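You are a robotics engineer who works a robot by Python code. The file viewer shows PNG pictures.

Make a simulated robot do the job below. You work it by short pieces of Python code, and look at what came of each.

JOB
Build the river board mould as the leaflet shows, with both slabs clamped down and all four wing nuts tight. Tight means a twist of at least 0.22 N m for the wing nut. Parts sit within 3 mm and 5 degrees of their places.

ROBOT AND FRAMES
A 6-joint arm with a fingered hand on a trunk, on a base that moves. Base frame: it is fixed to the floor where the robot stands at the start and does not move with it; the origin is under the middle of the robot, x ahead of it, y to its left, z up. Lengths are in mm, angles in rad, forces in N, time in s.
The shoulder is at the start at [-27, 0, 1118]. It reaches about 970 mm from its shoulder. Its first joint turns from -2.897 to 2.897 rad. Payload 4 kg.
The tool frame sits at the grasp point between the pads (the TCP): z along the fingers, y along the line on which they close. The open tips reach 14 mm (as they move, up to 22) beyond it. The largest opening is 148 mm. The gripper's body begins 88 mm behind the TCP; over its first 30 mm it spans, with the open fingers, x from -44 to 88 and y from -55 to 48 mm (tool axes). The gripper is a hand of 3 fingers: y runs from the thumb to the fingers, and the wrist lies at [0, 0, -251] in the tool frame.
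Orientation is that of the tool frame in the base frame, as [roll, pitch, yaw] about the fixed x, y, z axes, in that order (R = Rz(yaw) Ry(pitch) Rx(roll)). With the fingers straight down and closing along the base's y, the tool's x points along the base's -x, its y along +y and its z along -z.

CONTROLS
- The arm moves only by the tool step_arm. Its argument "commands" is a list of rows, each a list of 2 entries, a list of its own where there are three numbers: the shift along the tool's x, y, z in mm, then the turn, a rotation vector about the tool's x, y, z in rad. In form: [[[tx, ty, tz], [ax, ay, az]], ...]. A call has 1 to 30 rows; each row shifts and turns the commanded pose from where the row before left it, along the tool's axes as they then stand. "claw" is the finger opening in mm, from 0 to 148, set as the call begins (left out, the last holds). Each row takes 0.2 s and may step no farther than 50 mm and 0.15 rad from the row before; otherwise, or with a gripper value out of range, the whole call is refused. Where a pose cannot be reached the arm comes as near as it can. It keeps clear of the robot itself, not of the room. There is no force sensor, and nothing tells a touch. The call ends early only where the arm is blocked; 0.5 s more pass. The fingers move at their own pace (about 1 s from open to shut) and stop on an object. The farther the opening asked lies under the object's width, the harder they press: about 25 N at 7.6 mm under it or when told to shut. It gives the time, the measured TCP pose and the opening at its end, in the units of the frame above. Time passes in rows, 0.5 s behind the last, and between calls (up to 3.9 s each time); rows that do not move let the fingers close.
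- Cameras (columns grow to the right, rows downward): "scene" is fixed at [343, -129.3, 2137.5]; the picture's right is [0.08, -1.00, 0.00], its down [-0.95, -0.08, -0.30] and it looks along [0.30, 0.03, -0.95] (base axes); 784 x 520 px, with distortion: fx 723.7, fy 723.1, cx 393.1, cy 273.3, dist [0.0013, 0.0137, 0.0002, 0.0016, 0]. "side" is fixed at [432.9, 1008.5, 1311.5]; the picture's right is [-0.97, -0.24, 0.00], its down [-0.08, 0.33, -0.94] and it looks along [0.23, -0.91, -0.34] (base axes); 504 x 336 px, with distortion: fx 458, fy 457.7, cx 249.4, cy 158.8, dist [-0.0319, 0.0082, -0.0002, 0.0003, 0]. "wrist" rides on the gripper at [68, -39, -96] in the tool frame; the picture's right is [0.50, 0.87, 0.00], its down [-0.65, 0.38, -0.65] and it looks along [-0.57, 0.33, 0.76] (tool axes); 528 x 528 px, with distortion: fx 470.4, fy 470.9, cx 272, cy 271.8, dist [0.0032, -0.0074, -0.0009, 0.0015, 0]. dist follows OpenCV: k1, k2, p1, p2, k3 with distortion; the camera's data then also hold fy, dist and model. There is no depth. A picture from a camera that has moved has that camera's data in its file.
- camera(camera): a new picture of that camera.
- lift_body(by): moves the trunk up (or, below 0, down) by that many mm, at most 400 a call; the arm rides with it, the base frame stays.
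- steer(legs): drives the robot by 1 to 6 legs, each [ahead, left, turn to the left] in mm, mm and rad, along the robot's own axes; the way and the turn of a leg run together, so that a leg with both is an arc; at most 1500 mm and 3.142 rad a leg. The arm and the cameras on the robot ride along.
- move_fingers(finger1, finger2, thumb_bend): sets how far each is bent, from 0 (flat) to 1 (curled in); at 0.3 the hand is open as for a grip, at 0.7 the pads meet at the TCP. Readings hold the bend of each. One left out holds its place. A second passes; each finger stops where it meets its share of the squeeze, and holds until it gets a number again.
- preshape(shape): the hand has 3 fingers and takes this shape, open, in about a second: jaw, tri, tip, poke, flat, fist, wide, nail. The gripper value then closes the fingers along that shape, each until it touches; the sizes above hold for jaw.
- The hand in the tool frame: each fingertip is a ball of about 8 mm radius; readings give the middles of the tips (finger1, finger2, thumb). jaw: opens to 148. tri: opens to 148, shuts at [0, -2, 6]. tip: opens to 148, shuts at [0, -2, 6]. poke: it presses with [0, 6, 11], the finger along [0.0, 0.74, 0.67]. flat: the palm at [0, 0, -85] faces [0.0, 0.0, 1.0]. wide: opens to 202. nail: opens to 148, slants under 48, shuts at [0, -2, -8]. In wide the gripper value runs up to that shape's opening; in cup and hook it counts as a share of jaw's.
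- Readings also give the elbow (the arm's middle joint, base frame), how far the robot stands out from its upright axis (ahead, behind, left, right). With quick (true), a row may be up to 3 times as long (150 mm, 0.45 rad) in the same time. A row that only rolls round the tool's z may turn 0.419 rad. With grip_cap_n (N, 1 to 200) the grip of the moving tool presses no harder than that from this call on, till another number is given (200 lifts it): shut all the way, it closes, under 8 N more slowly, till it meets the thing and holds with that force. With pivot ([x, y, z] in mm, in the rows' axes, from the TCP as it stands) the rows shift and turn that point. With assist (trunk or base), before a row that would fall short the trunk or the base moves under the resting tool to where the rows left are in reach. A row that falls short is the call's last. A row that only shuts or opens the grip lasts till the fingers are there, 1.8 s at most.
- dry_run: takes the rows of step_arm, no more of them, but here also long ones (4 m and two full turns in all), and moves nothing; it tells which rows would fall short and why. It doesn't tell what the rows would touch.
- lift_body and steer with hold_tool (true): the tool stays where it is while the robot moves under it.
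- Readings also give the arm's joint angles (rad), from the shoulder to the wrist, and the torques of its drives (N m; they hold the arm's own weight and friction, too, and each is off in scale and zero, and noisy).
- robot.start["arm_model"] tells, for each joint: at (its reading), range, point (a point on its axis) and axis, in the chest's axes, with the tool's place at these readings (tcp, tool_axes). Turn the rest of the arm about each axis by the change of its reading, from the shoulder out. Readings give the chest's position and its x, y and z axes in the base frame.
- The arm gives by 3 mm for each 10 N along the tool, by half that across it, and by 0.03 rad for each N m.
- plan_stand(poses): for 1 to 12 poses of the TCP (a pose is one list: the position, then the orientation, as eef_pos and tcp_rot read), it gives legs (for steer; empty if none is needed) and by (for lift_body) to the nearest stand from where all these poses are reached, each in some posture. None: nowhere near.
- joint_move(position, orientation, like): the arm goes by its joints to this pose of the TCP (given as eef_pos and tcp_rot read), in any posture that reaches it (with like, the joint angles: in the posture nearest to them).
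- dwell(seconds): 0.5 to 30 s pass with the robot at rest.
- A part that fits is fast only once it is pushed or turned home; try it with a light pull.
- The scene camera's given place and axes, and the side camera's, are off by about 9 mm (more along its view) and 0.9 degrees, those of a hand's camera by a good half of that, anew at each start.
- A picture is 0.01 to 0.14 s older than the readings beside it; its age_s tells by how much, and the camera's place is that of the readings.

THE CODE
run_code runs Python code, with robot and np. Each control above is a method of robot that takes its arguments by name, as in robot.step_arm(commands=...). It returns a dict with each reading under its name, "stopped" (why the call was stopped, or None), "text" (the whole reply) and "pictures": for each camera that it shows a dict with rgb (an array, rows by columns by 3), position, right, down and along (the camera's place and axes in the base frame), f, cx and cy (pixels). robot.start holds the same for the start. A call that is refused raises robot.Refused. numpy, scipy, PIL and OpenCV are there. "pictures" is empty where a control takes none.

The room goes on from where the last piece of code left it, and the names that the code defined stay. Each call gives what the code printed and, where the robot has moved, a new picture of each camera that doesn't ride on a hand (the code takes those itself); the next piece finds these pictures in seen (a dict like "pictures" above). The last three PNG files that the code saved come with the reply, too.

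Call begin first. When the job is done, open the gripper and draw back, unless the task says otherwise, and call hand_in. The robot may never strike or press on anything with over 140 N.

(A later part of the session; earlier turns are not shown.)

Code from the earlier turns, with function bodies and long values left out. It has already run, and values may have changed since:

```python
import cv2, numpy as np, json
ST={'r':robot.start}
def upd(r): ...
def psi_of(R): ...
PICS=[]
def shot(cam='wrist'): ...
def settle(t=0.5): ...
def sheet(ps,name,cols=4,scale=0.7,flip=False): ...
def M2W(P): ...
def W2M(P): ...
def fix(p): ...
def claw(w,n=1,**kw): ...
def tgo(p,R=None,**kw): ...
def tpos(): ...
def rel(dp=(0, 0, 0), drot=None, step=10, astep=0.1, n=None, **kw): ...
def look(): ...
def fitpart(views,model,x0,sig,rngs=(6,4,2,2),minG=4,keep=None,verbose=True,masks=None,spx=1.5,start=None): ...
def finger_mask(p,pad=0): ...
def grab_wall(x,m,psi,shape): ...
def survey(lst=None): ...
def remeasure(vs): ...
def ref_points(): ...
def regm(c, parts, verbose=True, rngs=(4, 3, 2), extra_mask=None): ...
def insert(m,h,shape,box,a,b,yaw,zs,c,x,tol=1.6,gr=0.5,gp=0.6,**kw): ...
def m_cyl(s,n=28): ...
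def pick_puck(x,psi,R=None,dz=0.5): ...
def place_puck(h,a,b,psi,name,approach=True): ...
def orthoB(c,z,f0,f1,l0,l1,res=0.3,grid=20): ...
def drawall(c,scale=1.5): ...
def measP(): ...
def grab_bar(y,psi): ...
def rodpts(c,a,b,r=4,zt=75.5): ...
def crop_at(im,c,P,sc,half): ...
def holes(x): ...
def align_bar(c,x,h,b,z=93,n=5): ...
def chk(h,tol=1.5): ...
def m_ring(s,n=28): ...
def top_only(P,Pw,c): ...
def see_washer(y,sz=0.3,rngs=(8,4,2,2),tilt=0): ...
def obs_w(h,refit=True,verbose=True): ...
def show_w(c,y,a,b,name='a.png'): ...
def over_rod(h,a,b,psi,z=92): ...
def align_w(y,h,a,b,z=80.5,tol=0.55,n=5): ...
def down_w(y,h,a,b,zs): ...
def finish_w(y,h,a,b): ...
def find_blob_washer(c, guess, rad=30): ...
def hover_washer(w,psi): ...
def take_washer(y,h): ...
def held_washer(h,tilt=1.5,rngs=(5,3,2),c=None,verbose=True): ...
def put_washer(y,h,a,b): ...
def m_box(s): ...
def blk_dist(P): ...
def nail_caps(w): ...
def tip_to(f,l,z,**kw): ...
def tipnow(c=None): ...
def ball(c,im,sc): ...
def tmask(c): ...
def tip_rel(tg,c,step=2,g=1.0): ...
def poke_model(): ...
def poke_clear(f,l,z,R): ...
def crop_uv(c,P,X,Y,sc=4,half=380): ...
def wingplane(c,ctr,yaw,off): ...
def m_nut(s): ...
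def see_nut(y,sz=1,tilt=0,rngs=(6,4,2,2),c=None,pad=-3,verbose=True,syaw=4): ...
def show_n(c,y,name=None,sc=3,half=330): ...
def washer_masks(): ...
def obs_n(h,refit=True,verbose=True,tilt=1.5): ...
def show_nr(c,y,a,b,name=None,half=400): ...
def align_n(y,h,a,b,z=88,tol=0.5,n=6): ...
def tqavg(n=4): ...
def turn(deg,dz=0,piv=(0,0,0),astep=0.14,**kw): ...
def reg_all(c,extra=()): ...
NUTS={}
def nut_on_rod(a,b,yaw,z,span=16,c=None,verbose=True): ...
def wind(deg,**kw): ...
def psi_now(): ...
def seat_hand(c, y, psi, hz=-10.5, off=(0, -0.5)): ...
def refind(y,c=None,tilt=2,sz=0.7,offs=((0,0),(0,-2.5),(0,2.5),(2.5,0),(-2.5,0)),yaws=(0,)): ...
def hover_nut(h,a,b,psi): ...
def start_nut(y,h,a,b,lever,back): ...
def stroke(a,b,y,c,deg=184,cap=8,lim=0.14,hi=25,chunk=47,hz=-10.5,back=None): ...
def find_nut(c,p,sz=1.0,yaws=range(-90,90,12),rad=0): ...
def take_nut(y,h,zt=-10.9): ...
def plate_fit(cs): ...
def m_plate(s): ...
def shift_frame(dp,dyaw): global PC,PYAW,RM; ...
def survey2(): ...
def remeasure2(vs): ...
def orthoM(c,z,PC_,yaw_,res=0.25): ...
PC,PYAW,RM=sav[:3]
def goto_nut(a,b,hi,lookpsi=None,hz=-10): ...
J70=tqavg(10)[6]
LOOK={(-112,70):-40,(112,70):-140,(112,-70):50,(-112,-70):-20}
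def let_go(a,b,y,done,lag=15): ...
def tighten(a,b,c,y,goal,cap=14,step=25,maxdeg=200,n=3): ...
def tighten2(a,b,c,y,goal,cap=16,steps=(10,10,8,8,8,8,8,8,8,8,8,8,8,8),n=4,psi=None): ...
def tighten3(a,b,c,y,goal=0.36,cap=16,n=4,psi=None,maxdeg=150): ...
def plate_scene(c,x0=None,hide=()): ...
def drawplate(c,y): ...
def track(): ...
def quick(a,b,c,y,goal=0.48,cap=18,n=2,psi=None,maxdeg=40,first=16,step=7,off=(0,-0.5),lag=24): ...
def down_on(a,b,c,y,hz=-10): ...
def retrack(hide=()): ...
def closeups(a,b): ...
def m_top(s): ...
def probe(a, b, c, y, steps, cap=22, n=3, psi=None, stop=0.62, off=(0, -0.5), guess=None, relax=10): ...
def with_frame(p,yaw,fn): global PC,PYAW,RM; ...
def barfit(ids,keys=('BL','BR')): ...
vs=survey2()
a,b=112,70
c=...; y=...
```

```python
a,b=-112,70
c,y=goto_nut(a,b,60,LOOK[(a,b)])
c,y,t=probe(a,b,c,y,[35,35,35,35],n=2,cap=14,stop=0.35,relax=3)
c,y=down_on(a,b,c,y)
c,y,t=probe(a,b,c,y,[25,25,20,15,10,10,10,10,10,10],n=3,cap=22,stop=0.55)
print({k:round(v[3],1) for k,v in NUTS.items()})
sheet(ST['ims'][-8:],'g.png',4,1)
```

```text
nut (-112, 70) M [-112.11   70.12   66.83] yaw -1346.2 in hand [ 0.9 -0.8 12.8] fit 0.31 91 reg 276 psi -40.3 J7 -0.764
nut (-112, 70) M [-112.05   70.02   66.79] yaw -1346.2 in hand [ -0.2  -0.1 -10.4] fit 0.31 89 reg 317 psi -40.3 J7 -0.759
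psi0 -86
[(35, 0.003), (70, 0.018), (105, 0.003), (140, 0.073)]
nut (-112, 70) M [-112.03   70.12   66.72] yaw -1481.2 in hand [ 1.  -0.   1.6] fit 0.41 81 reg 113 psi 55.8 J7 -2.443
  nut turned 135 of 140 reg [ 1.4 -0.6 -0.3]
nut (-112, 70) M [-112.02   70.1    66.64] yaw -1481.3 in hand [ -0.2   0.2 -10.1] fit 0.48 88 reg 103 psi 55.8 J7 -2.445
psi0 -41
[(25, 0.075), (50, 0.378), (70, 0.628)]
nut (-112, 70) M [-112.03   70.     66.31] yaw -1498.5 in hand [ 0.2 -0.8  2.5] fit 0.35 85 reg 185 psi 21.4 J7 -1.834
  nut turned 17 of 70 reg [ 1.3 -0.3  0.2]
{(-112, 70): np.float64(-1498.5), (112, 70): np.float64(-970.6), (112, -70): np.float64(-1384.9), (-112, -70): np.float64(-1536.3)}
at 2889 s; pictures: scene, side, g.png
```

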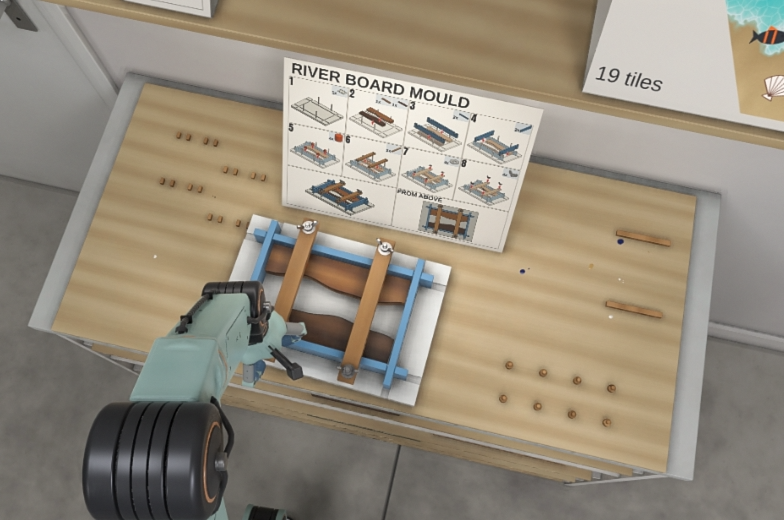

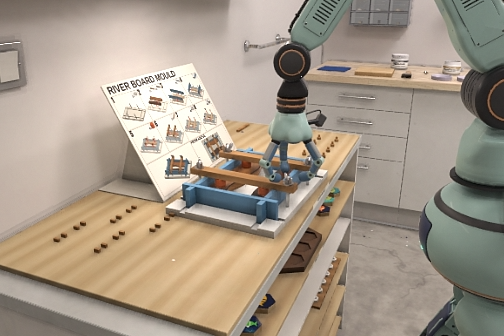

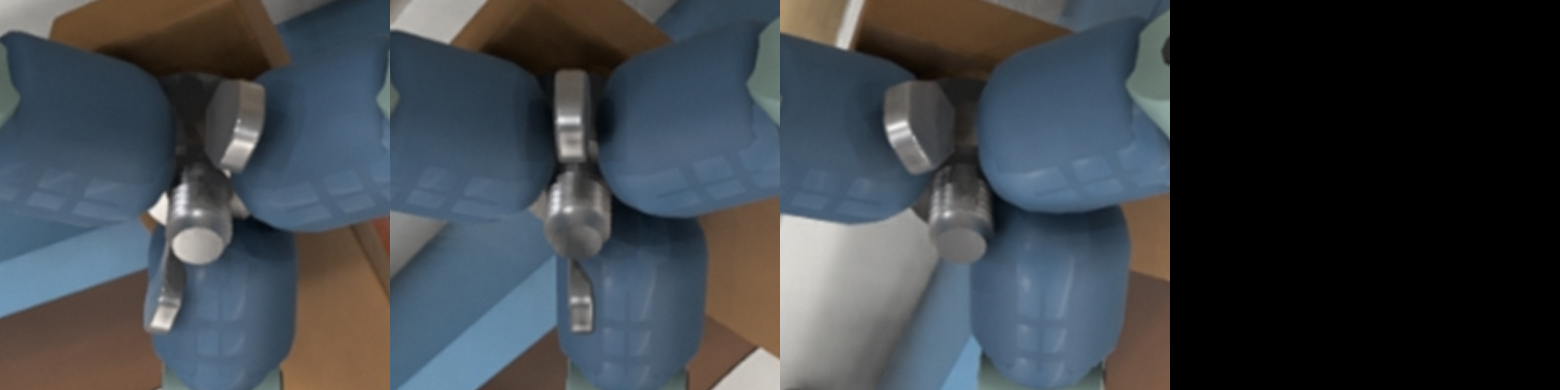

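```python
def protr(c,a,b,y0_,z=66):
    mk=[finger_mask(c,-2)]
    yn=fitpart([c],m_nut,np.r_[M2W([a,b,z]),y0_[3:]],[1.5,1.5,0,5,0,0,0,0,0,0],rngs=(5,3,2),verbose=False,masks=mk,minG=3); fn=ST['fit']
    yr=fitpart([c],m_top,np.r_[yn[:2],PC[2]+76,0,0,0,3.0],[0.15,0.15,1.5,0,0,0,0.3],rngs=(3,2,1.5),verbose=False,masks=mk,minG=3,spx=1.0)
    yr2=fitpart([c],m_top,np.r_[yn[:2],yr[2],0,0,0,yr[6]],[0,0,1.5,0,0,0,0.3],rngs=(2,1.5),verbose=False,masks=mk,minG=3)
    print((a,b),'psi %.0f'%psi_of(c['tR']),'yaw %.1f'%yn[3],'protrusion %.2f'%(yr2[2]-yn[2]),'r %.2f'%yr2[6],'nut fit %.2f %d'%fn,'rod fit %.2f %d'%ST['fit']); return yr2[2]-yn[2]
def protr_all(a,b,c,y,z=66,offs=(90,60,120)):
    hi=np.degrees(ST['r']['robot x, y, heading'][2]-ST['r']['joint angles'][0])-90+np.degrees(2.85); P=[]
    for o in offs: P+=[p for p in y[3]+o+180*np.arange(-20,20) if hi-320<p<hi]
    out=[]
    for psi in sorted(P,reverse=True):
        seat_hand(c,y,psi,2); c=reg_all(look()); out.append(protr(c,a,b,y,z))
    print('mean %.2f'%np.mean(out)); wind(psi_now()-LOOK[(a,b)]); return c
c=protr_all(a,b,c,y)
a,b=-112,-70
c,y=goto_nut(a,b,60,LOOK[(a,b)],hz=2); c=protr_all(a,b,c,y)
a,b=112,-70
c,y=goto_nut(a,b,60,LOOK[(a,b)],hz=2); c=protr_all(a,b,c,y)
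```

```text
(-112, 70) psi 61 yaw -1498.8 protrusion 10.14 r 2.93 nut fit 0.29 72 rod fit 0.09 22
(-112, 70) psi 32 yaw -1498.6 protrusion 10.02 r 2.94 nut fit 0.46 89 rod fit 0.10 28
(-112, 70) psi 2 yaw -1498.7 protrusion 10.07 r 3.00 nut fit 0.38 90 rod fit 0.06 28
(-112, 70) psi -119 yaw -1498.7 protrusion 10.00 r 2.97 nut fit 0.44 84 rod fit 0.15 27
(-112, 70) psi -149 yaw -1498.9 protrusion 9.93 r 3.00 nut fit 0.36 89 rod fit 0.07 28
(-112, 70) psi -178 yaw -1498.7 protrusion 9.79 r 2.92 nut fit 0.41 93 rod fit 0.11 27
mean 9.99
nut (-112, -70) M [-112.02  -69.92   65.96] yaw -1535.8 in hand [ 1.6  0.5 12.8] fit 0.35 83 reg 327 psi -20.1 J7 -1.55
nut (-112, -70) M [-112.04  -69.91   65.92] yaw -1535.7 in hand [ 0.8 -0.6  2.7] fit 0.41 86 reg 250 psi -20.1 J7 -1.548
(-112, -70) psi 24 yaw -1535.6 protrusion 10.17 r 3.00 nut fit 0.41 84 rod fit 0.05 28
(-112, -70) psi -6 yaw -1536.1 protrusion 10.15 r 2.98 nut fit 0.42 87 rod fit 0.10 28
(-112, -70) psi -36 yaw -1535.5 protrusion 10.21 r 3.00 nut fit 0.43 89 rod fit 0.05 28
(-112, -70) psi -156 yaw -1535.6 protrusion 10.05 r 3.02 nut fit 0.47 77 rod fit 0.07 28
(-112, -70) psi 174 yaw -1536.0 protrusion 10.08 r 2.97 nut fit 0.47 86 rod fit 0.06 26
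(-112, -70) psi 144 yaw -1535.9 protrusion 10.03 r 2.98 nut fit 0.33 86 rod fit 0.17 24
mean 10.11
nut (112, -70) M [112.22 -70.    66.38] yaw -1384.5 in hand [ 0.5  0.7 12.9] fit 0.44 89 reg 157 psi 50.1 J7 -2.716
nut (112, -70) M [112.17 -70.01  66.08] yaw -1384.7 in hand [-0.5 -0.   2.2] fit 0.44 86 reg 153 psi 50.1 J7 -2.716
(112, -70) psi -5 yaw -1384.8 protrusion 9.90 r 2.95 nut fit 0.33 85 rod fit 0.26 20
(112, -70) psi -34 yaw -1380.0 protrusion 7.61 r 2.96 nut fit 0.72 65 rod fit 0.37 28
(112, -70) psi -65 yaw -1384.7 protrusion 9.95 r 2.94 nut fit 0.30 90 rod fit 0.10 24
(112, -70) psi 175 yaw -1384.8 protrusion 9.97 r 2.96 nut fit 0.45 87 rod fit 0.19 25
(112, -70) psi 145 yaw -1384.7 protrusion 9.93 r 2.99 nut fit 0.42 85 rod fit 0.05 26
(112, -70) psi 115 yaw -1384.6 protrusion 9.80 r 2.99 nut fit 0.47 92 rod fit 0.07 28
mean 9.53
at 2946 s; pictures: scene, side
```

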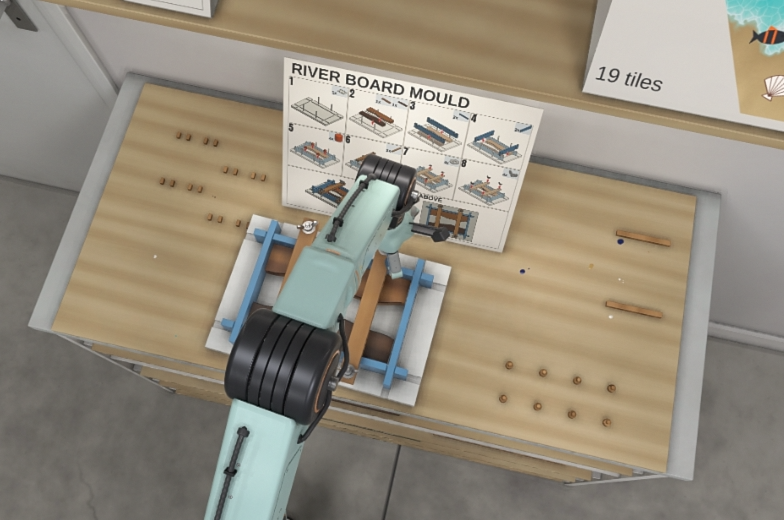

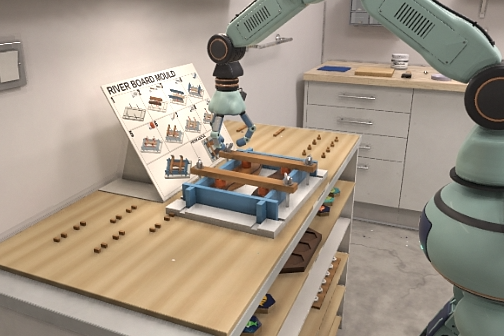

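```python
rel((0,0,20),step=8); tgo(np.r_[tpos()[:2],1005],step=20)
retrack([(225,130,470,420)])
a,b=112,70
c,y=goto_nut(a,b,60,LOOK[(a,b)])
for i in range(2):
    c,y,t=probe(a,b,c,y,[35,35,35,35],n=3,cap=14,stop=0.3,relax=3)
    c,y=down_on(a,b,c,y)
    if t>0.3: break
print({k:round(v[3],1) for k,v in NUTS.items()})
```

```text
plate [-10.4    4.41  -1.19] step [-0.81  0.21] 0.11 (np.float64(0.07244760594201524), 47)
nut (112, 70) M [112.15  70.1   66.63] yaw -970.2 in hand [-0.5 -0.6 15.6] fit 0.33 88 reg 171 psi -140.4 J7 0.852
nut (112, 70) M [112.02  70.2   66.55] yaw -970.0 in hand [-0.1  0.2 -9.9] fit 0.43 83 reg 105 psi -140.4 J7 0.852
psi0 -70
[(35, 0.058), (70, 0.081), (105, 0.105), (140, 0.145)]
nut (112, 70) M [112.5   70.31  66.56] yaw -1107.1 in hand [0.7 0.1 0.9] fit 0.41 92 reg 151 psi -104.0 J7 0.22
  nut turned 137 of 140 reg [ 0.7 -0.4  0.1]
nut (112, 70) M [112.42  70.21  66.58] yaw -1107.2 in hand [ 0.6 -0.8 -9.6] fit 0.40 95 reg 136 psi -104.0 J7 0.22
psi0 -27
[(35, 0.025), (70, 0.015), (105, 0.058), (140, 0.011)]
nut (112, 70) M [112.21  70.3   66.27] yaw -1238.5 in hand [-0.4 -0.   2.5] fit 0.40 82 reg 78 psi -68.4 J7 -0.398
  nut turned 131 of 140 reg [ 0.5 -0.5 -0.3]
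nut (112, 70) M [112.23  70.29  66.14] yaw -1238.2 in hand [ -0.2  -0.8 -10.7] fit 0.35 82 reg 74 psi -68.4 J7 -0.398
{(-112, 70): np.float64(-1498.4), (112, 70): np.float64(-1238.2), (112, -70): np.float64(-1384.6), (-112, -70): np.float64(-1535.6)}
at 2997 s; pictures: scene, side
```

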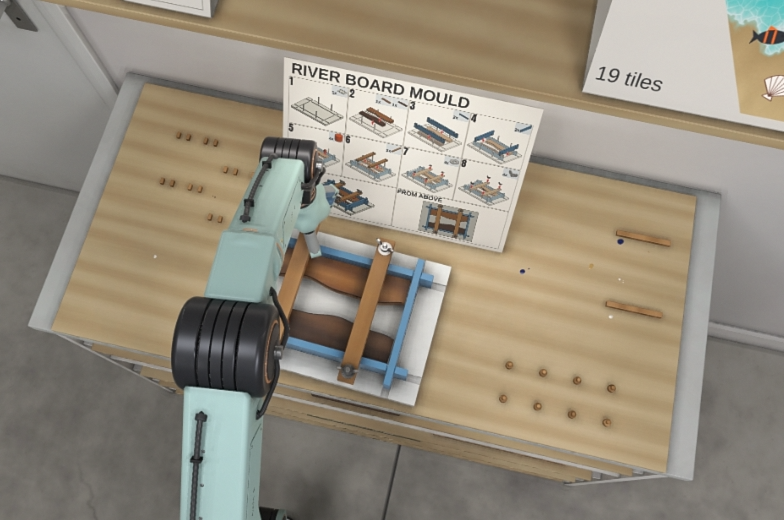

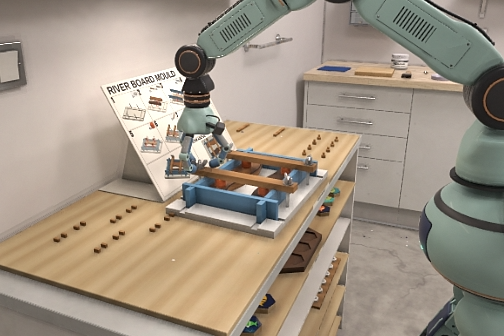

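```python
c,y,t=probe(a,b,c,y,[20,20,15,15],n=3,cap=14,stop=0.3,relax=3)
c,y=down_on(a,b,c,y,hz=-9.5)
c,y,t=probe(a,b,c,y,[20,15,15,10,10,10,8,8,7,7,7,7,7],n=3,cap=25,stop=0.55)
print({k:round(v[3],1) for k,v in NUTS.items()})
sheet(ST['ims'][-8:],'g.png',4,1)
```

```text
psi0 22
[(20, 0.075), (40, 0.091), (55, 0.011), (70, 0.128)]
nut (112, 70) M [112.01  70.13  66.89] yaw -1300.0 in hand [ 1.  -0.   2.2] fit 0.39 84 reg 96 psi 56.6 J7 -2.581
  nut turned 62 of 70 reg [ 1.1 -0.4 -0.3]
nut (112, 70) M [112.14  70.11  66.87] yaw -1300.1 in hand [ 0.2 -0.8 -9.3] fit 0.40 94 reg 88 psi 56.6 J7 -2.581
psi0 -40
[(20, 0.118), (35, 0.111), (50, 0.158), (60, 0.135), (70, 0.155), (80, 0.211), (88, 0.248), (96, 0.271), (103, 0.518), (110, 0.685)]
nut (112, 70) M [111.97  70.12  67.06] yaw -1371.5 in hand [ 1.5 -0.6  2.8] fit 0.40 81 reg 54 psi -14.0 J7 -1.351
  nut turned 71 of 110 reg [1.8 0.3 0.4]
{(-112, 70): np.float64(-1498.4), (112, 70): np.float64(-1371.5), (112, -70): np.float64(-1384.6), (-112, -70): np.float64(-1535.6)}
at 3045 s; pictures: scene, side, g.png
```

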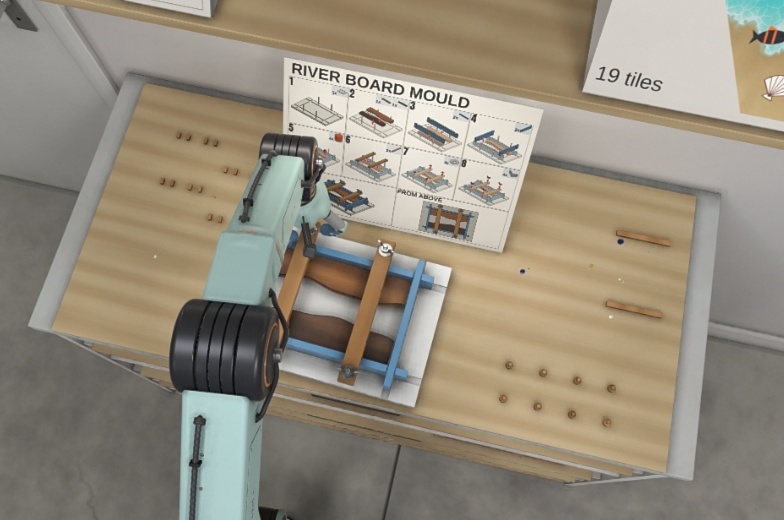

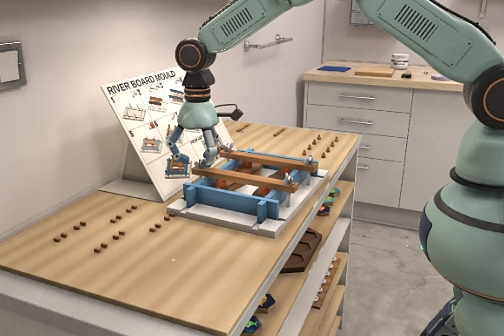

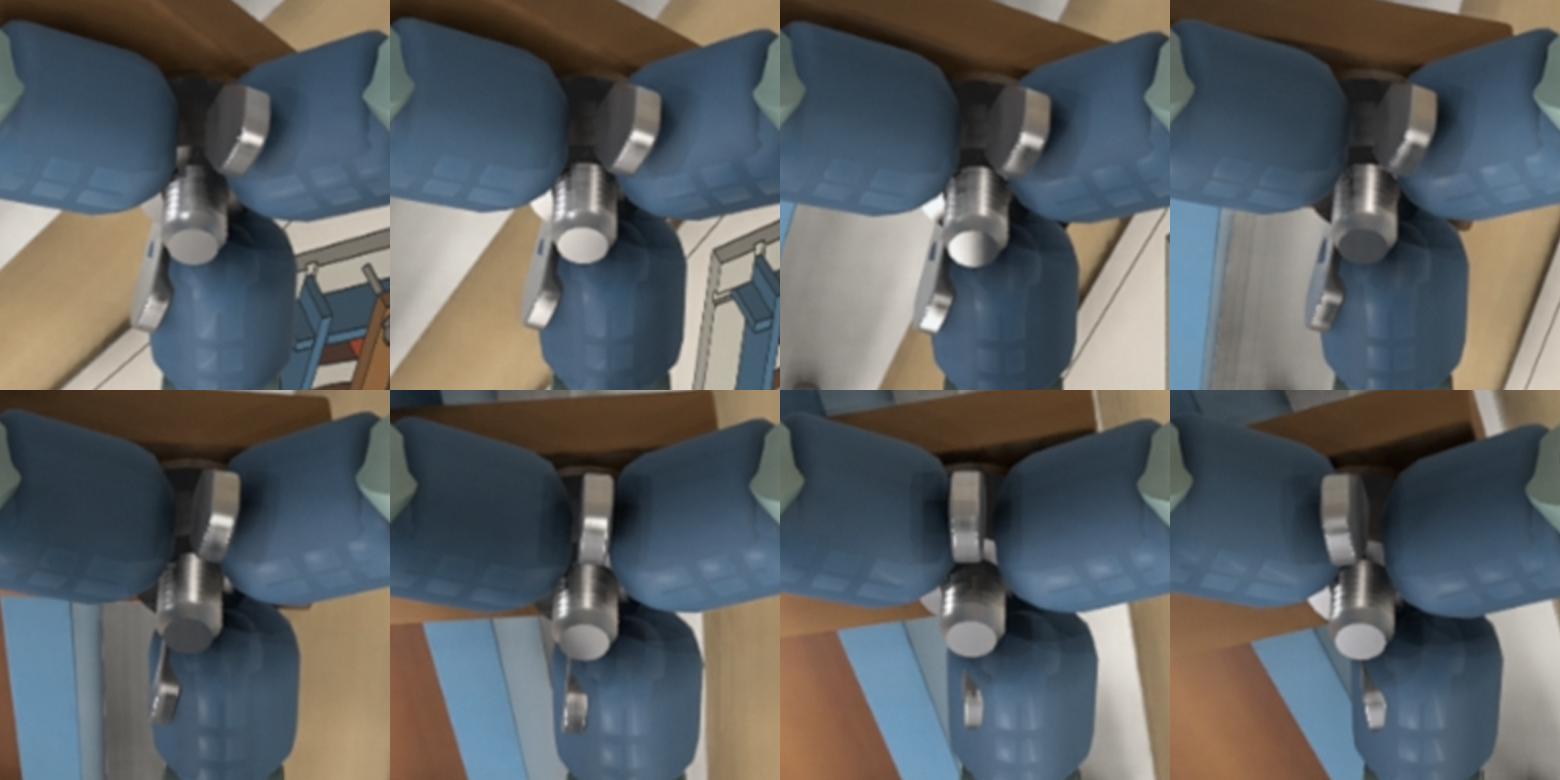

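```python
rel((0,0,20),step=8); tgo(np.r_[tpos()[:2],1005],step=20)
retrack([(160,100,345,420)])
a,b=-112,-70
c,y=goto_nut(a,b,60,LOOK[(a,b)])
c,y,t=probe(a,b,c,y,[-15,-15,-15,-15,-20,-20,-20,-20],cap=22,stop=0.8,n=2)
c,y=down_on(a,b,c,y,hz=-9.7)
c,y,t=probe(a,b,c,y,[-35]*4,cap=14,stop=0.8,n=2,relax=2)
print({k:round(v[3],1) for k,v in NUTS.items()})
```

```text
plate [-12.58   4.1   -1.39] step [-2.17 -0.32] -0.2 (np.float64(0.12389378051671424), 191)
nut (-112, -70) M [-112.06  -69.95   66.01] yaw -1535.7 in hand [-1.8 -1.  12.9] fit 0.34 83 reg 353 psi -20.0 J7 -1.545
nut (-112, -70) M [-112.07  -69.96   66.05] yaw -1536.0 in hand [-0.9 -0.3 -9.6] fit 0.38 90 reg 196 psi -20.0 J7 -1.55
psi0 -96
[(-15, -0.087), (-30, -0.272), (-45, -0.327), (-60, -0.317), (-80, -0.272), (-100, -0.237), (-120, -0.172), (-140, -0.122)]
reg [ 0.44  2.41 -0.53] med 0.34 236
nut (-112, -70) M [-112.17  -70.49   66.58] yaw -1419.6 in hand [-0.2 -1.4  0.7] fit 0.48 77 reg 236 psi -60.7 J7 -0.845
  nut turned -116 of -140 reg [ 0.4  2.4 -0.5]
nut (-112, -70) M [-112.13  -70.18   66.62] yaw -1419.5 in hand [-0.3 -1.4 -9.6] fit 0.45 83 reg 239 psi -60.7 J7 -0.846
psi0 -160
[(-35, -0.127), (-70, -0.092), (-105, -0.067), (-140, -0.097)]
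reg [ 0.56  1.44 -1.57] med 0.44 118
nut (-112, -70) M [-111.91  -70.34   67.76] yaw -1292.5 in hand [ 1.1 -1.1  0.5] fit 0.50 91 reg 118 psi -122.4 J7 0.239
  nut turned -127 of -140 reg [ 0.6  1.4 -1.6]
{(-112, 70): np.float64(-1498.6), (112, 70): np.float64(-1371.7), (112, -70): np.float64(-1384.8), (-112, -70): np.float64(-1292.5)}
at 3094 s; pictures: scene, side
```

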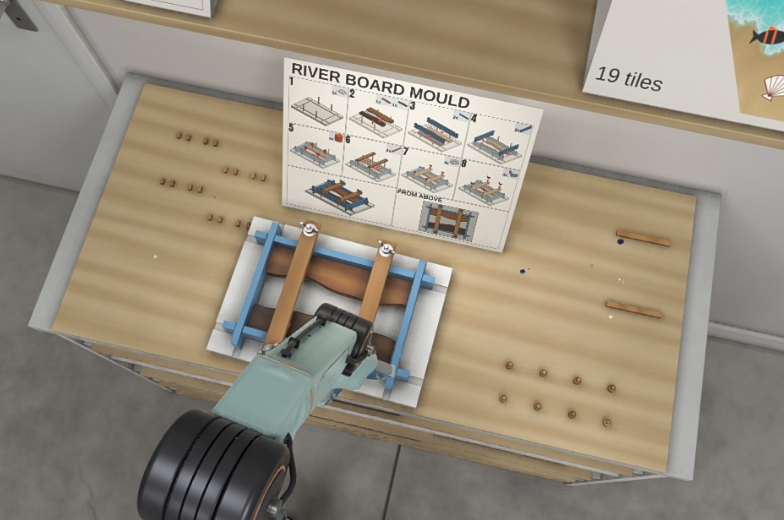

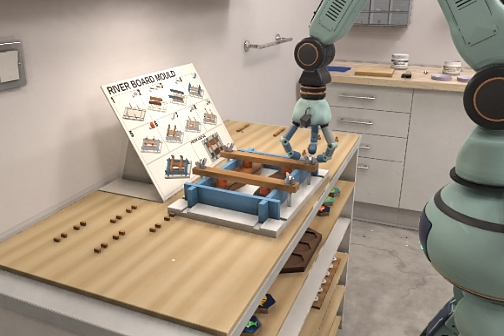

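```python
retrack([(215,295,405,420)])
y=NUTS[(a,b)]; wind(psi_now()-LOOK[(a,b)]); c,y,h=nut_on_rod(a,b,y[3],66.9,span=8)
c,y=down_on(a,b,c,y,hz=-9.8)
c,y,t=probe(a,b,c,y,[25,25,20,15,15],n=3,cap=14,stop=0.3,relax=3)
print({k:round(v[3],1) for k,v in NUTS.items()})
wind(psi_now()-LOOK[(a,b)]); c,y,h=nut_on_rod(a,b,y[3],66.5,span=8)
c,y=down_on(a,b,c,y,hz=-9.8)
c,y,t=probe(a,b,c,y,[15,15,10,10,10,10,8,8,7,7,7,7,7,7,7,7],n=3,cap=25,stop=0.55)
print({k:round(v[3],1) for k,v in NUTS.items()})
sheet(ST['ims'][-12:],'g.png',4,1)
```

```text
plate [-13.67   2.03  -1.07] step [-1.09 -2.07] 0.33 (np.float64(0.0733056094464471), 286)
nut (-112, -70) M [-112.1   -69.8    66.96] yaw -1292.1 in hand [1.1 0.1 2.2] fit 0.43 84 reg 285 psi -20.5 J7 -1.55
nut (-112, -70) M [-112.1   -69.83   66.92] yaw -1292.2 in hand [ -0.3  -0.7 -10.2] fit 0.47 83 reg 212 psi -20.5 J7 -1.548
psi0 -32
[(25, 0.031), (50, 0.091), (70, 0.118), (85, 0.075), (100, 0.085)]
nut (-112, -70) M [-112.07  -69.89   66.44] yaw -1380.8 in hand [-0.2 -1.2  2.8] fit 0.37 83 reg 302 psi -29.7 J7 -1.381
  nut turned 89 of 100 reg [ 0.8  0.1 -0.2]
{(-112, 70): np.float64(-1498.3), (112, 70): np.float64(-1371.3), (112, -70): np.float64(-1384.4), (-112, -70): np.float64(-1380.8)}
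nut (-112, -70) M [-112.08  -69.95   66.35] yaw -1381.0 in hand [ 0.1 -1.2  2.7] fit 0.41 80 reg 263 psi -20.0 J7 -1.55
nut (-112, -70) M [-112.07  -70.04   66.47] yaw -1381.0 in hand [ -0.2  -0.1 -10.2] fit 0.52 83 reg 195 psi -20.0 J7 -1.555
psi0 -121
[(15, 0.078), (30, 0.171), (40, 0.165), (50, 0.188), (60, 0.191), (70, 0.155), (78, 0.238), (86, 0.308), (93, 0.331), (100, 0.455), (107, 0.568)]
nut (-112, -70) M [-111.84  -69.92   66.18] yaw -1450.0 in hand [-0.1 -0.2  2.4] fit 0.31 85 reg 195 psi -98.8 J7 -0.19
  nut turned 69 of 107 reg [ 0.  -0.5 -0.5]
{(-112, 70): np.float64(-1498.3), (112, 70): np.float64(-1371.3), (112, -70): np.float64(-1384.4), (-112, -70): np.float64(-1450.0)}
at 3148 s; pictures: scene, side, g.png
```

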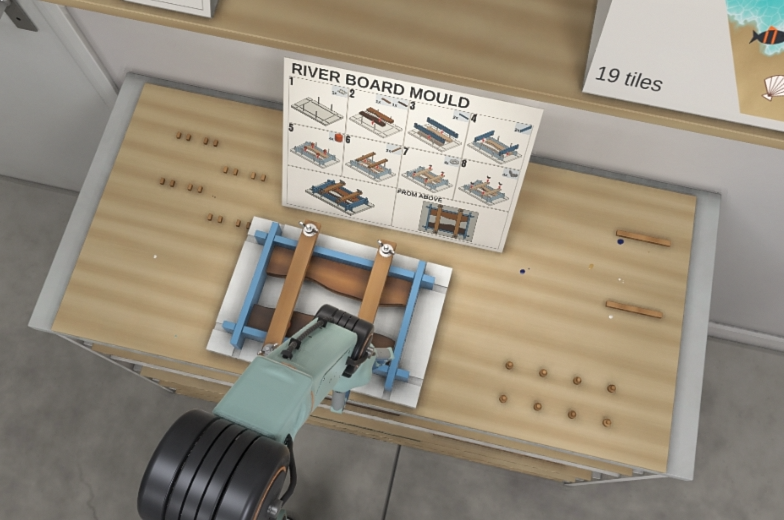

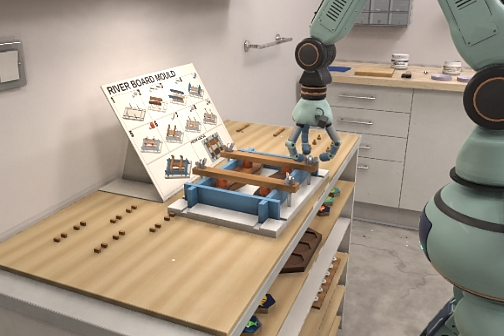

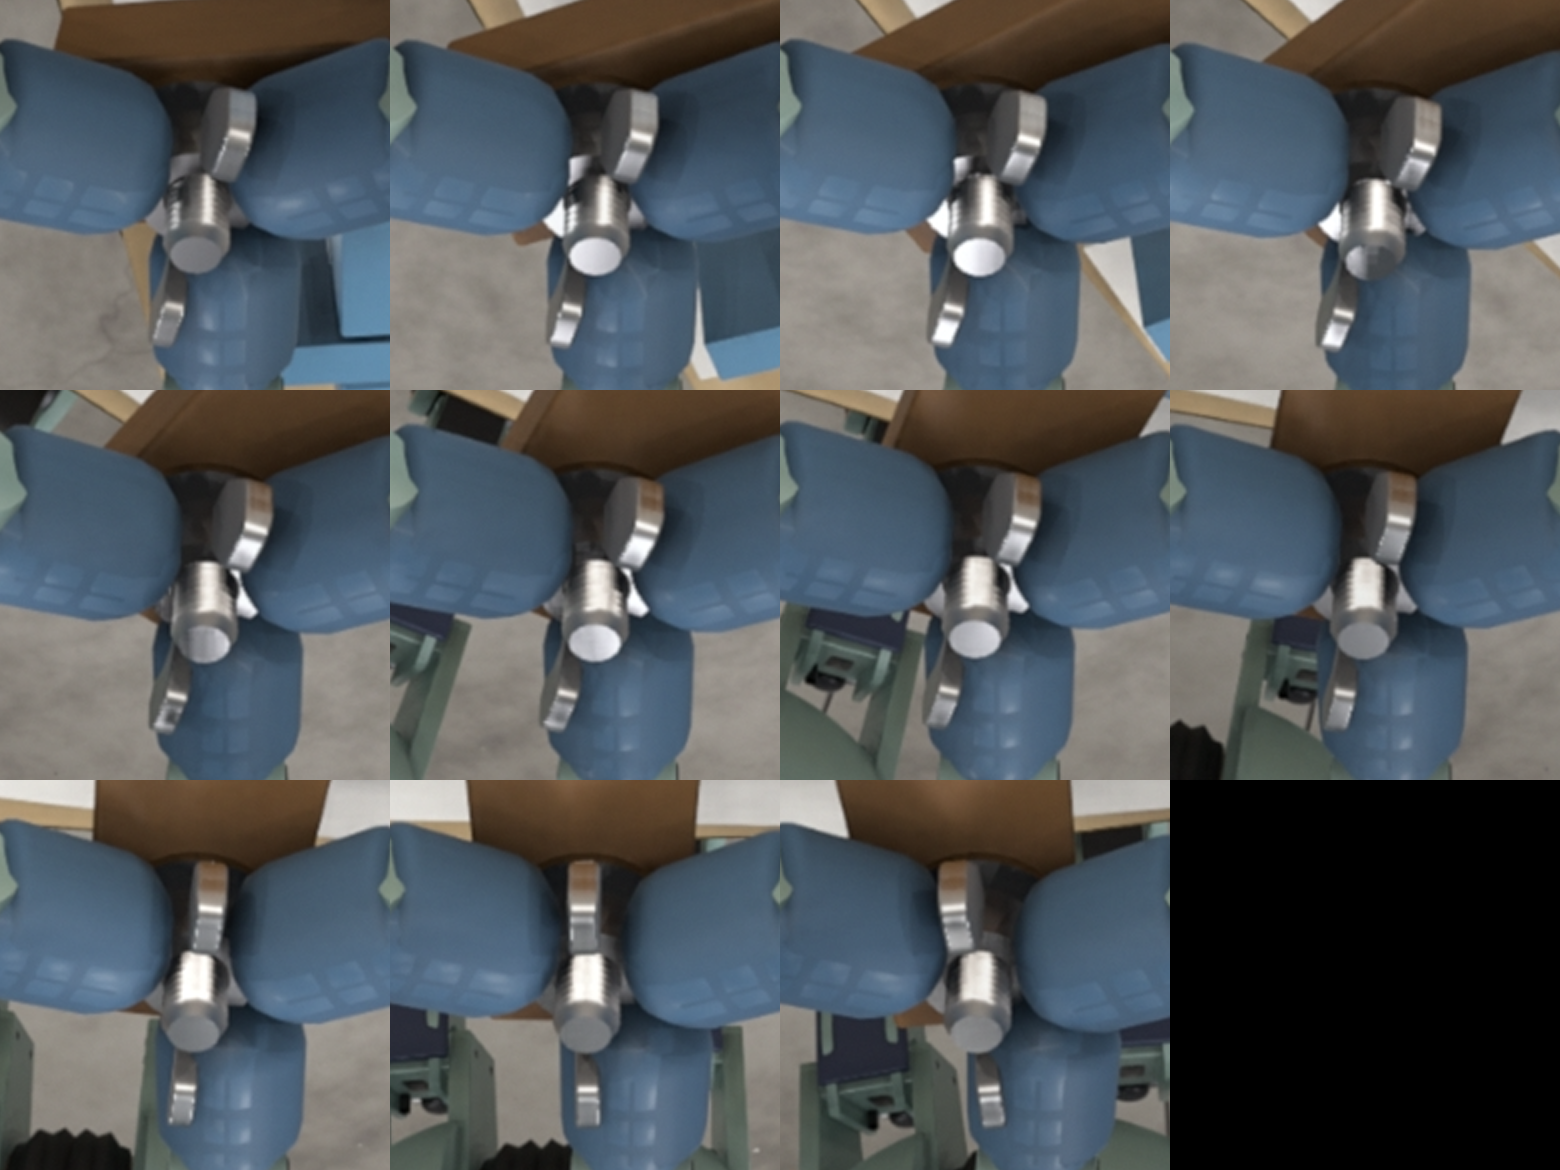

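```python
rows=[]
for p in PICS[895:1000]:
    if p['cam']=='wrist':
        m=W2M(p['tp'])
        if abs(m[0]-112)<15 and abs(m[1]-70)<15 and p['r']['width']<30: rows.append((p['id'],round(p['r']['time_s']),round(psi_of(p['tR']),0),round(p['r']['joint torques'][6]-J70,2),p['r']['width']))
print(rows)
```

```text
[(905, 2557, np.float64(-102.0), np.float64(-0.03), 10.2), (906, 2559, np.float64(-91.0), np.float64(-0.12), 9.5), (907, 2561, np.float64(-82.0), np.float64(-0.07), 9.4), (908, 2563, np.float64(-72.0), np.float64(-0.01), 9.4), (909, 2565, np.float64(-61.0), np.float64(-0.08), 9.4), (910, 2566, np.float64(-52.0), np.float64(-0.06), 9.5), (911, 2568, np.float64(-42.0), np.float64(-0.1), 9.6), (912, 2570, np.float64(-31.0), np.float64(-0.02), 9.6), (913, 2572, np.float64(-22.0), np.float64(-0.04), 9.5), (916, 2586, np.float64(-46.0), np.float64(0.15), 11.1), (917, 2588, np.float64(-61.0), np.float64(0.15), 10.6), (918, 2590, np.float64(-76.0), np.float64(0.18), 10.5), (919, 2593, np.float64(-87.0), np.float64(0.1), 10.0), (920, 2595, np.float64(-96.0), np.float64(0.16), 10.3), (921, 2598, np.float64(-104.0), np.float64(0.17), 9.6), (922, 2600, np.float64(-112.0), np.float64(0.23), 9.7), (923, 2602, np.float64(-120.0), np.float64(0.22), 9.7), (924, 2604, np.float64(-126.0), np.float64(0.33), 9.7), (925, 2606, np.float64(-132.0), np.float64(0.3), 9.6), (926, 2608, np.float64(-138.0), np.float64(0.45), 10.0), (927, 2610, np.float64(-144.0), np.float64(0.46), 9.7), (928, 2613, np.float64(-149.0), np.float64(0.6), 9.7), (929, 2615, np.float64(-155.0), np.float64(0.64), 10.1), (930, 2617, np.float64(-161.0), np.float64(0.6), 10.0), (931, 2619, np.float64(-167.0), np.float64(0.67), 9.2), (958, 2705, np.float64(-102.0), np.float64(-0.03), 11.6), (959, 2707, np.float64(-92.0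), np.float64(-0.03), 10.9), (960, 2709, np.float64(-72.0), np.float64(-0.13), 10.9), (961, 2711, np.float64(-52.0), np.float64(-0.04), 10.8), (962, 2713, np.float64(-32.0), np.float64(-0.06), 10.7), (963, 2715, np.float64(-12.0), np.float64(-0.01), 10.8), (964, 2717, np.float64(8.0), np.float64(-0.06), 10.9), (965, 2719, np.float64(28.0), np.float64(-0.11), 10.8), (975, 2763, np.float64(-17.0), np.float64(-0.0), 11.4), (976, 2765, np.float64(-47.0), np.float64(0.03), 11.3), (977, 2767, np.float64(-67.0), np.float64(0.06), 11.3), (978, 2769, np.float64(-87.0), np.float64(0.07), 11.2), (979, 2771, np.float64(-97.0), np.float64(0.08), 11.0), (980, 2773, np.float64(-107.0), np.float64(0.1), 11.0), (981, 2775, np.float64(-117.0), np.float64(0.05), 11.0), (982, 2777, np.float64(-127.0), np.float64(0.21), 11.0), (983, 2778, np.float64(-137.0), np.float64(0.32), 11.1), (984, 2780, np.float64(-146.0), np.float64(0.42), 11.6), (987, 2794, np.float64(-76.0), np.float64(-0.07), 10.8), (988, 2796, np.float64(-42.0), np.float64(-0.11), 10.8), (989, 2798, np.float64(-7.0), np.float64(-0.04), 10.8), (990, 2800, np.float64(29.0), np.float64(-0.07), 10.9), (993, 2813, np.float64(-125.0), np.float64(-0.04), 11.5), (994, 2815, np.float64(-90.0), np.float64(-0.02), 10.7), (995, 2817, np.float64(-56.0), np.float64(-0.0), 10.8), (996, 2819, np.float64(-20.0), np.float64(-0.06), 10.9), (999, 2833, np.float64(-168.0), np.float64(-0.09), 11.1)]
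at 3148 s; pictures: none, as the robot has not moved
```

```python
ims=[]
for i in (905,906,907,908,958,959,960,961):
    p=PICS[i]; im=cv2.resize(p['rgb'][170:365,160:355],None,fx=2,fy=2,interpolation=cv2.INTER_CUBIC).copy(); cv2.putText(im,'%d psi %.0f'%(i,psi_of(p['tR'])),(5,20),0,0.7,(255,255,0),2); ims.append(im)
sheet(ims,'ls.png',4,1)
```

```text
at 3148 s; pictures: ls.png
```

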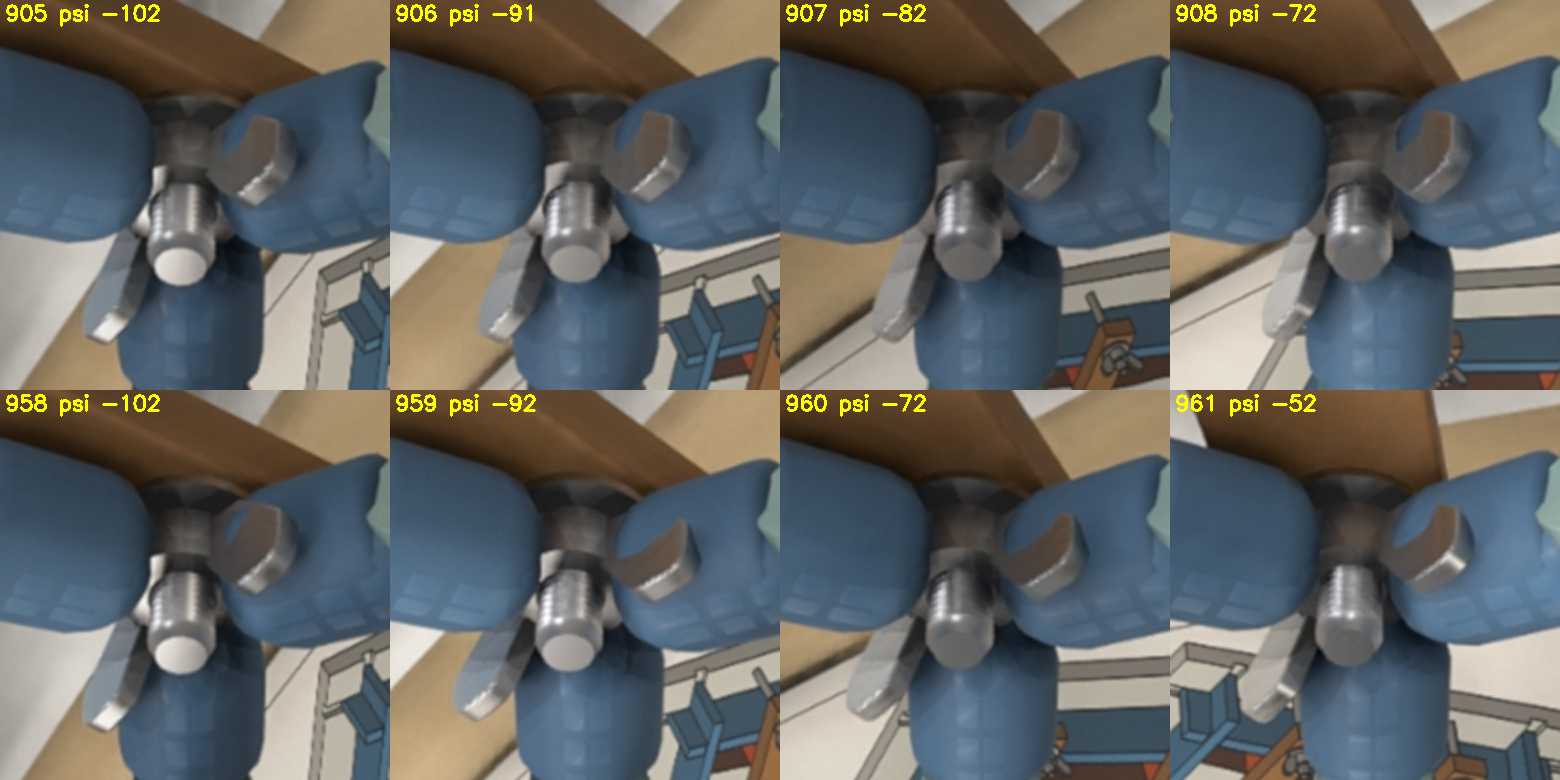

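```python
wind(psi_now()-LOOK[(a,b)]); c,y,h=nut_on_rod(a,b,y[3],66.1,span=8)
c,y=down_on(a,b,c,y,hz=-9.8)
print('zero',tqavg(8)[6])
c,y,t=probe(a,b,c,y,[-6,-3,-3,-3,-3,-3,-3,-3,-3,-3,-4,-4],n=5,cap=25,stop=0.9,relax=4)
sheet(ST['ims'][-12:],'g.png',4,1)
```

```text
nut (-112, -70) M [-112.12  -69.81   66.37] yaw -1450.2 in hand [0.9 0.  2. ] fit 0.46 84 reg 259 psi -19.9 J7 -1.555
nut (-112, -70) M [-112.13  -69.88   66.43] yaw -1450.1 in hand [-0.7 -0.1 -9.7] fit 0.44 78 reg 192 psi -20.1 J7 -1.557
zero 0.057499999999999996
psi0 -10
[(-6, -0.054), (-9, -0.1), (-12, -0.142), (-15, -0.188), (-18, -0.182), (-21, -0.2), (-24, -0.188), (-27, -0.176), (-30, -0.17), (-33, -0.186), (-37, -0.188), (-41, -0.116)]
nut (-112, -70) M [-112.08  -70.02   66.5 ] yaw -1420.4 in hand [-1.  -0.3  2.1] fit 0.38 87 reg 285 psi -73.3 J7 -0.618
  nut turned -30 of -41 reg [-0.2 -0.5 -0.2]
at 3197 s; pictures: scene, side, g.png
```

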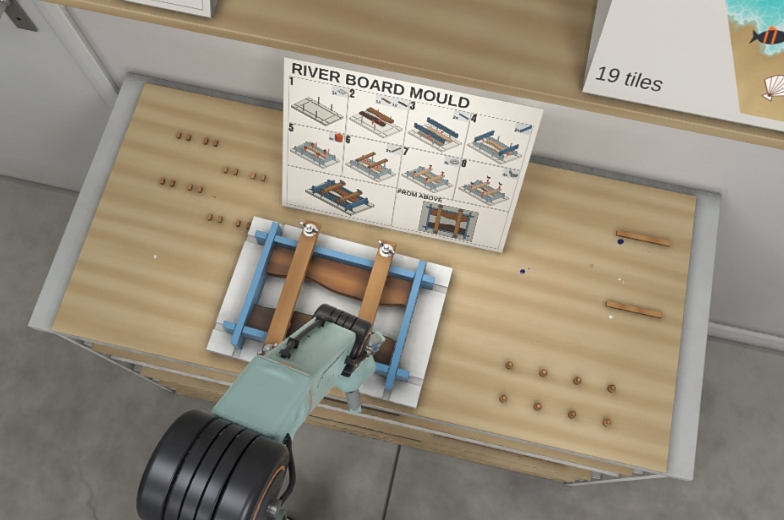

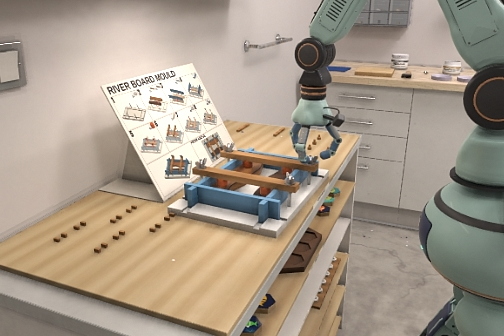

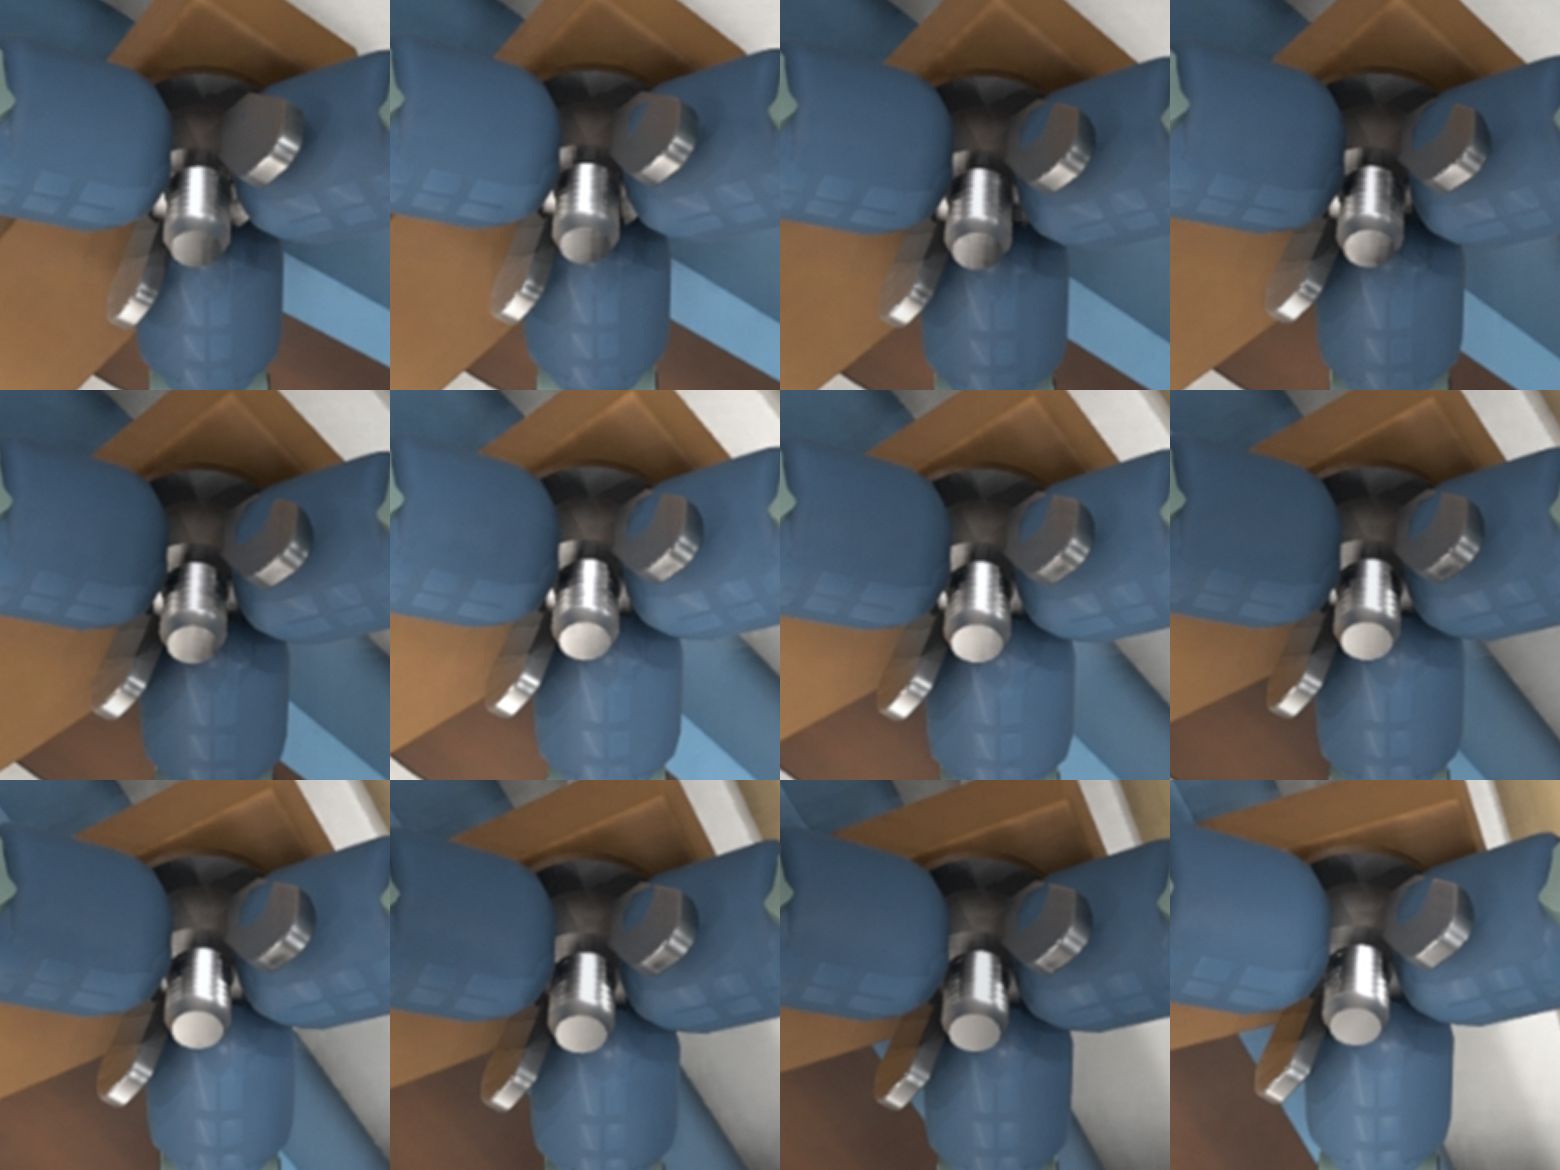

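```python
FINAL={}
def final_twist(a,b,c,y,steps,goal=0.55,cap=25,lead=4,psi=None):
    hi=np.degrees(ST['r']['robot x, y, heading'][2]-ST['r']['joint angles'][0])-90+np.degrees(2.85)
    if psi is None: psi=y[3]-lead+180*np.floor((hi-y[3]+lead)/180)
    seat_hand(c,y,psi,-9.7); z0=tqavg(6)[6]; claw(24,1,grip_cap_n=cap); claw(0,2); done=0; L=[]; ims=[]; print('psi0 %.0f zero %.3f'%(psi,z0))
    for d in steps:
        turn(d,0); done+=d; t=(ST['r']['joint torques'][6]+2*tqavg(2)[6])/3-J70; L.append((int(done),round(float(t),3)))
        cg=fix(shot()); ims.append(crop_at(cv2.resize(cg['rgb'],None,fx=2,fy=2,interpolation=cv2.INTER_CUBIC),cg,y[:3],2,195))
        if t>=goal: break
    hold=tqavg(4)[6]-J70; print(L,'held %.2f'%hold); R=[]
    for w in (13,17,22,30,46):
        claw(w,1); R.append((w,round(float(ST['r']['joint torques'][6]-J70),2)))
        if w in (17,30): cg=fix(shot()); ims.append(crop_at(cv2.resize(cg['rgb'],None,fx=2,fy=2,interpolation=cv2.INTER_CUBIC),cg,y[:3],2,195))
    print('release',R); settle(0.5); rel((0,0,24),step=6); ST['ims']=ims; yaw0=y[3]
    wind(psi_now()-LOOK[(a,b)]); c,y,h=nut_on_rod(a,b,yaw0-max(done+lead-40,0),66.1,span=24); print('  nut turned %.1f'%(yaw0-y[3])); FINAL[(a,b)]=(hold,y[3]-PYAW); return c,y
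wind(psi_now()-LOOK[(a,b)]); c,y,h=nut_on_rod(a,b,y[3],66.2,span=8)
c,y=down_on(a,b,c,y,hz=-9.7)
c,y=final_twist(a,b,c,y,[20,15,10,7,6,5,5,5,5])
sheet(ST['ims'][-8:],'g.png',4,1)
```

```text
nut (-112, -70) M [-112.07  -70.     66.23] yaw -1420.4 in hand [-0.1 -1.2  2.1] fit 0.41 84 reg 258 psi -20.3 J7 -1.552
nut (-112, -70) M [-112.05  -70.13   66.16] yaw -1420.6 in hand [-0.9 -0.7 -9.4] fit 0.41 73 reg 200 psi -20.3 J7 -1.553
psi0 15 zero 0.075
[(20, 0.151), (35, 0.178), (45, 0.181), (52, 0.368), (58, 0.505), (63, 0.545), (68, 0.655)] held 0.62
release [(13, 0.06), (17, 0.1), (22, 0.11), (30, 0.1), (46, 0.02)]
nut (-112, -70) M [-112.    -70.09   65.03] yaw -1468.8 in hand [ 0.2 -1.8 16.1] fit 0.83 48 reg 105 psi -19.6 J7 -1.564
  nut turned 48.2
at 3230 s; pictures: scene, side, g.png
```

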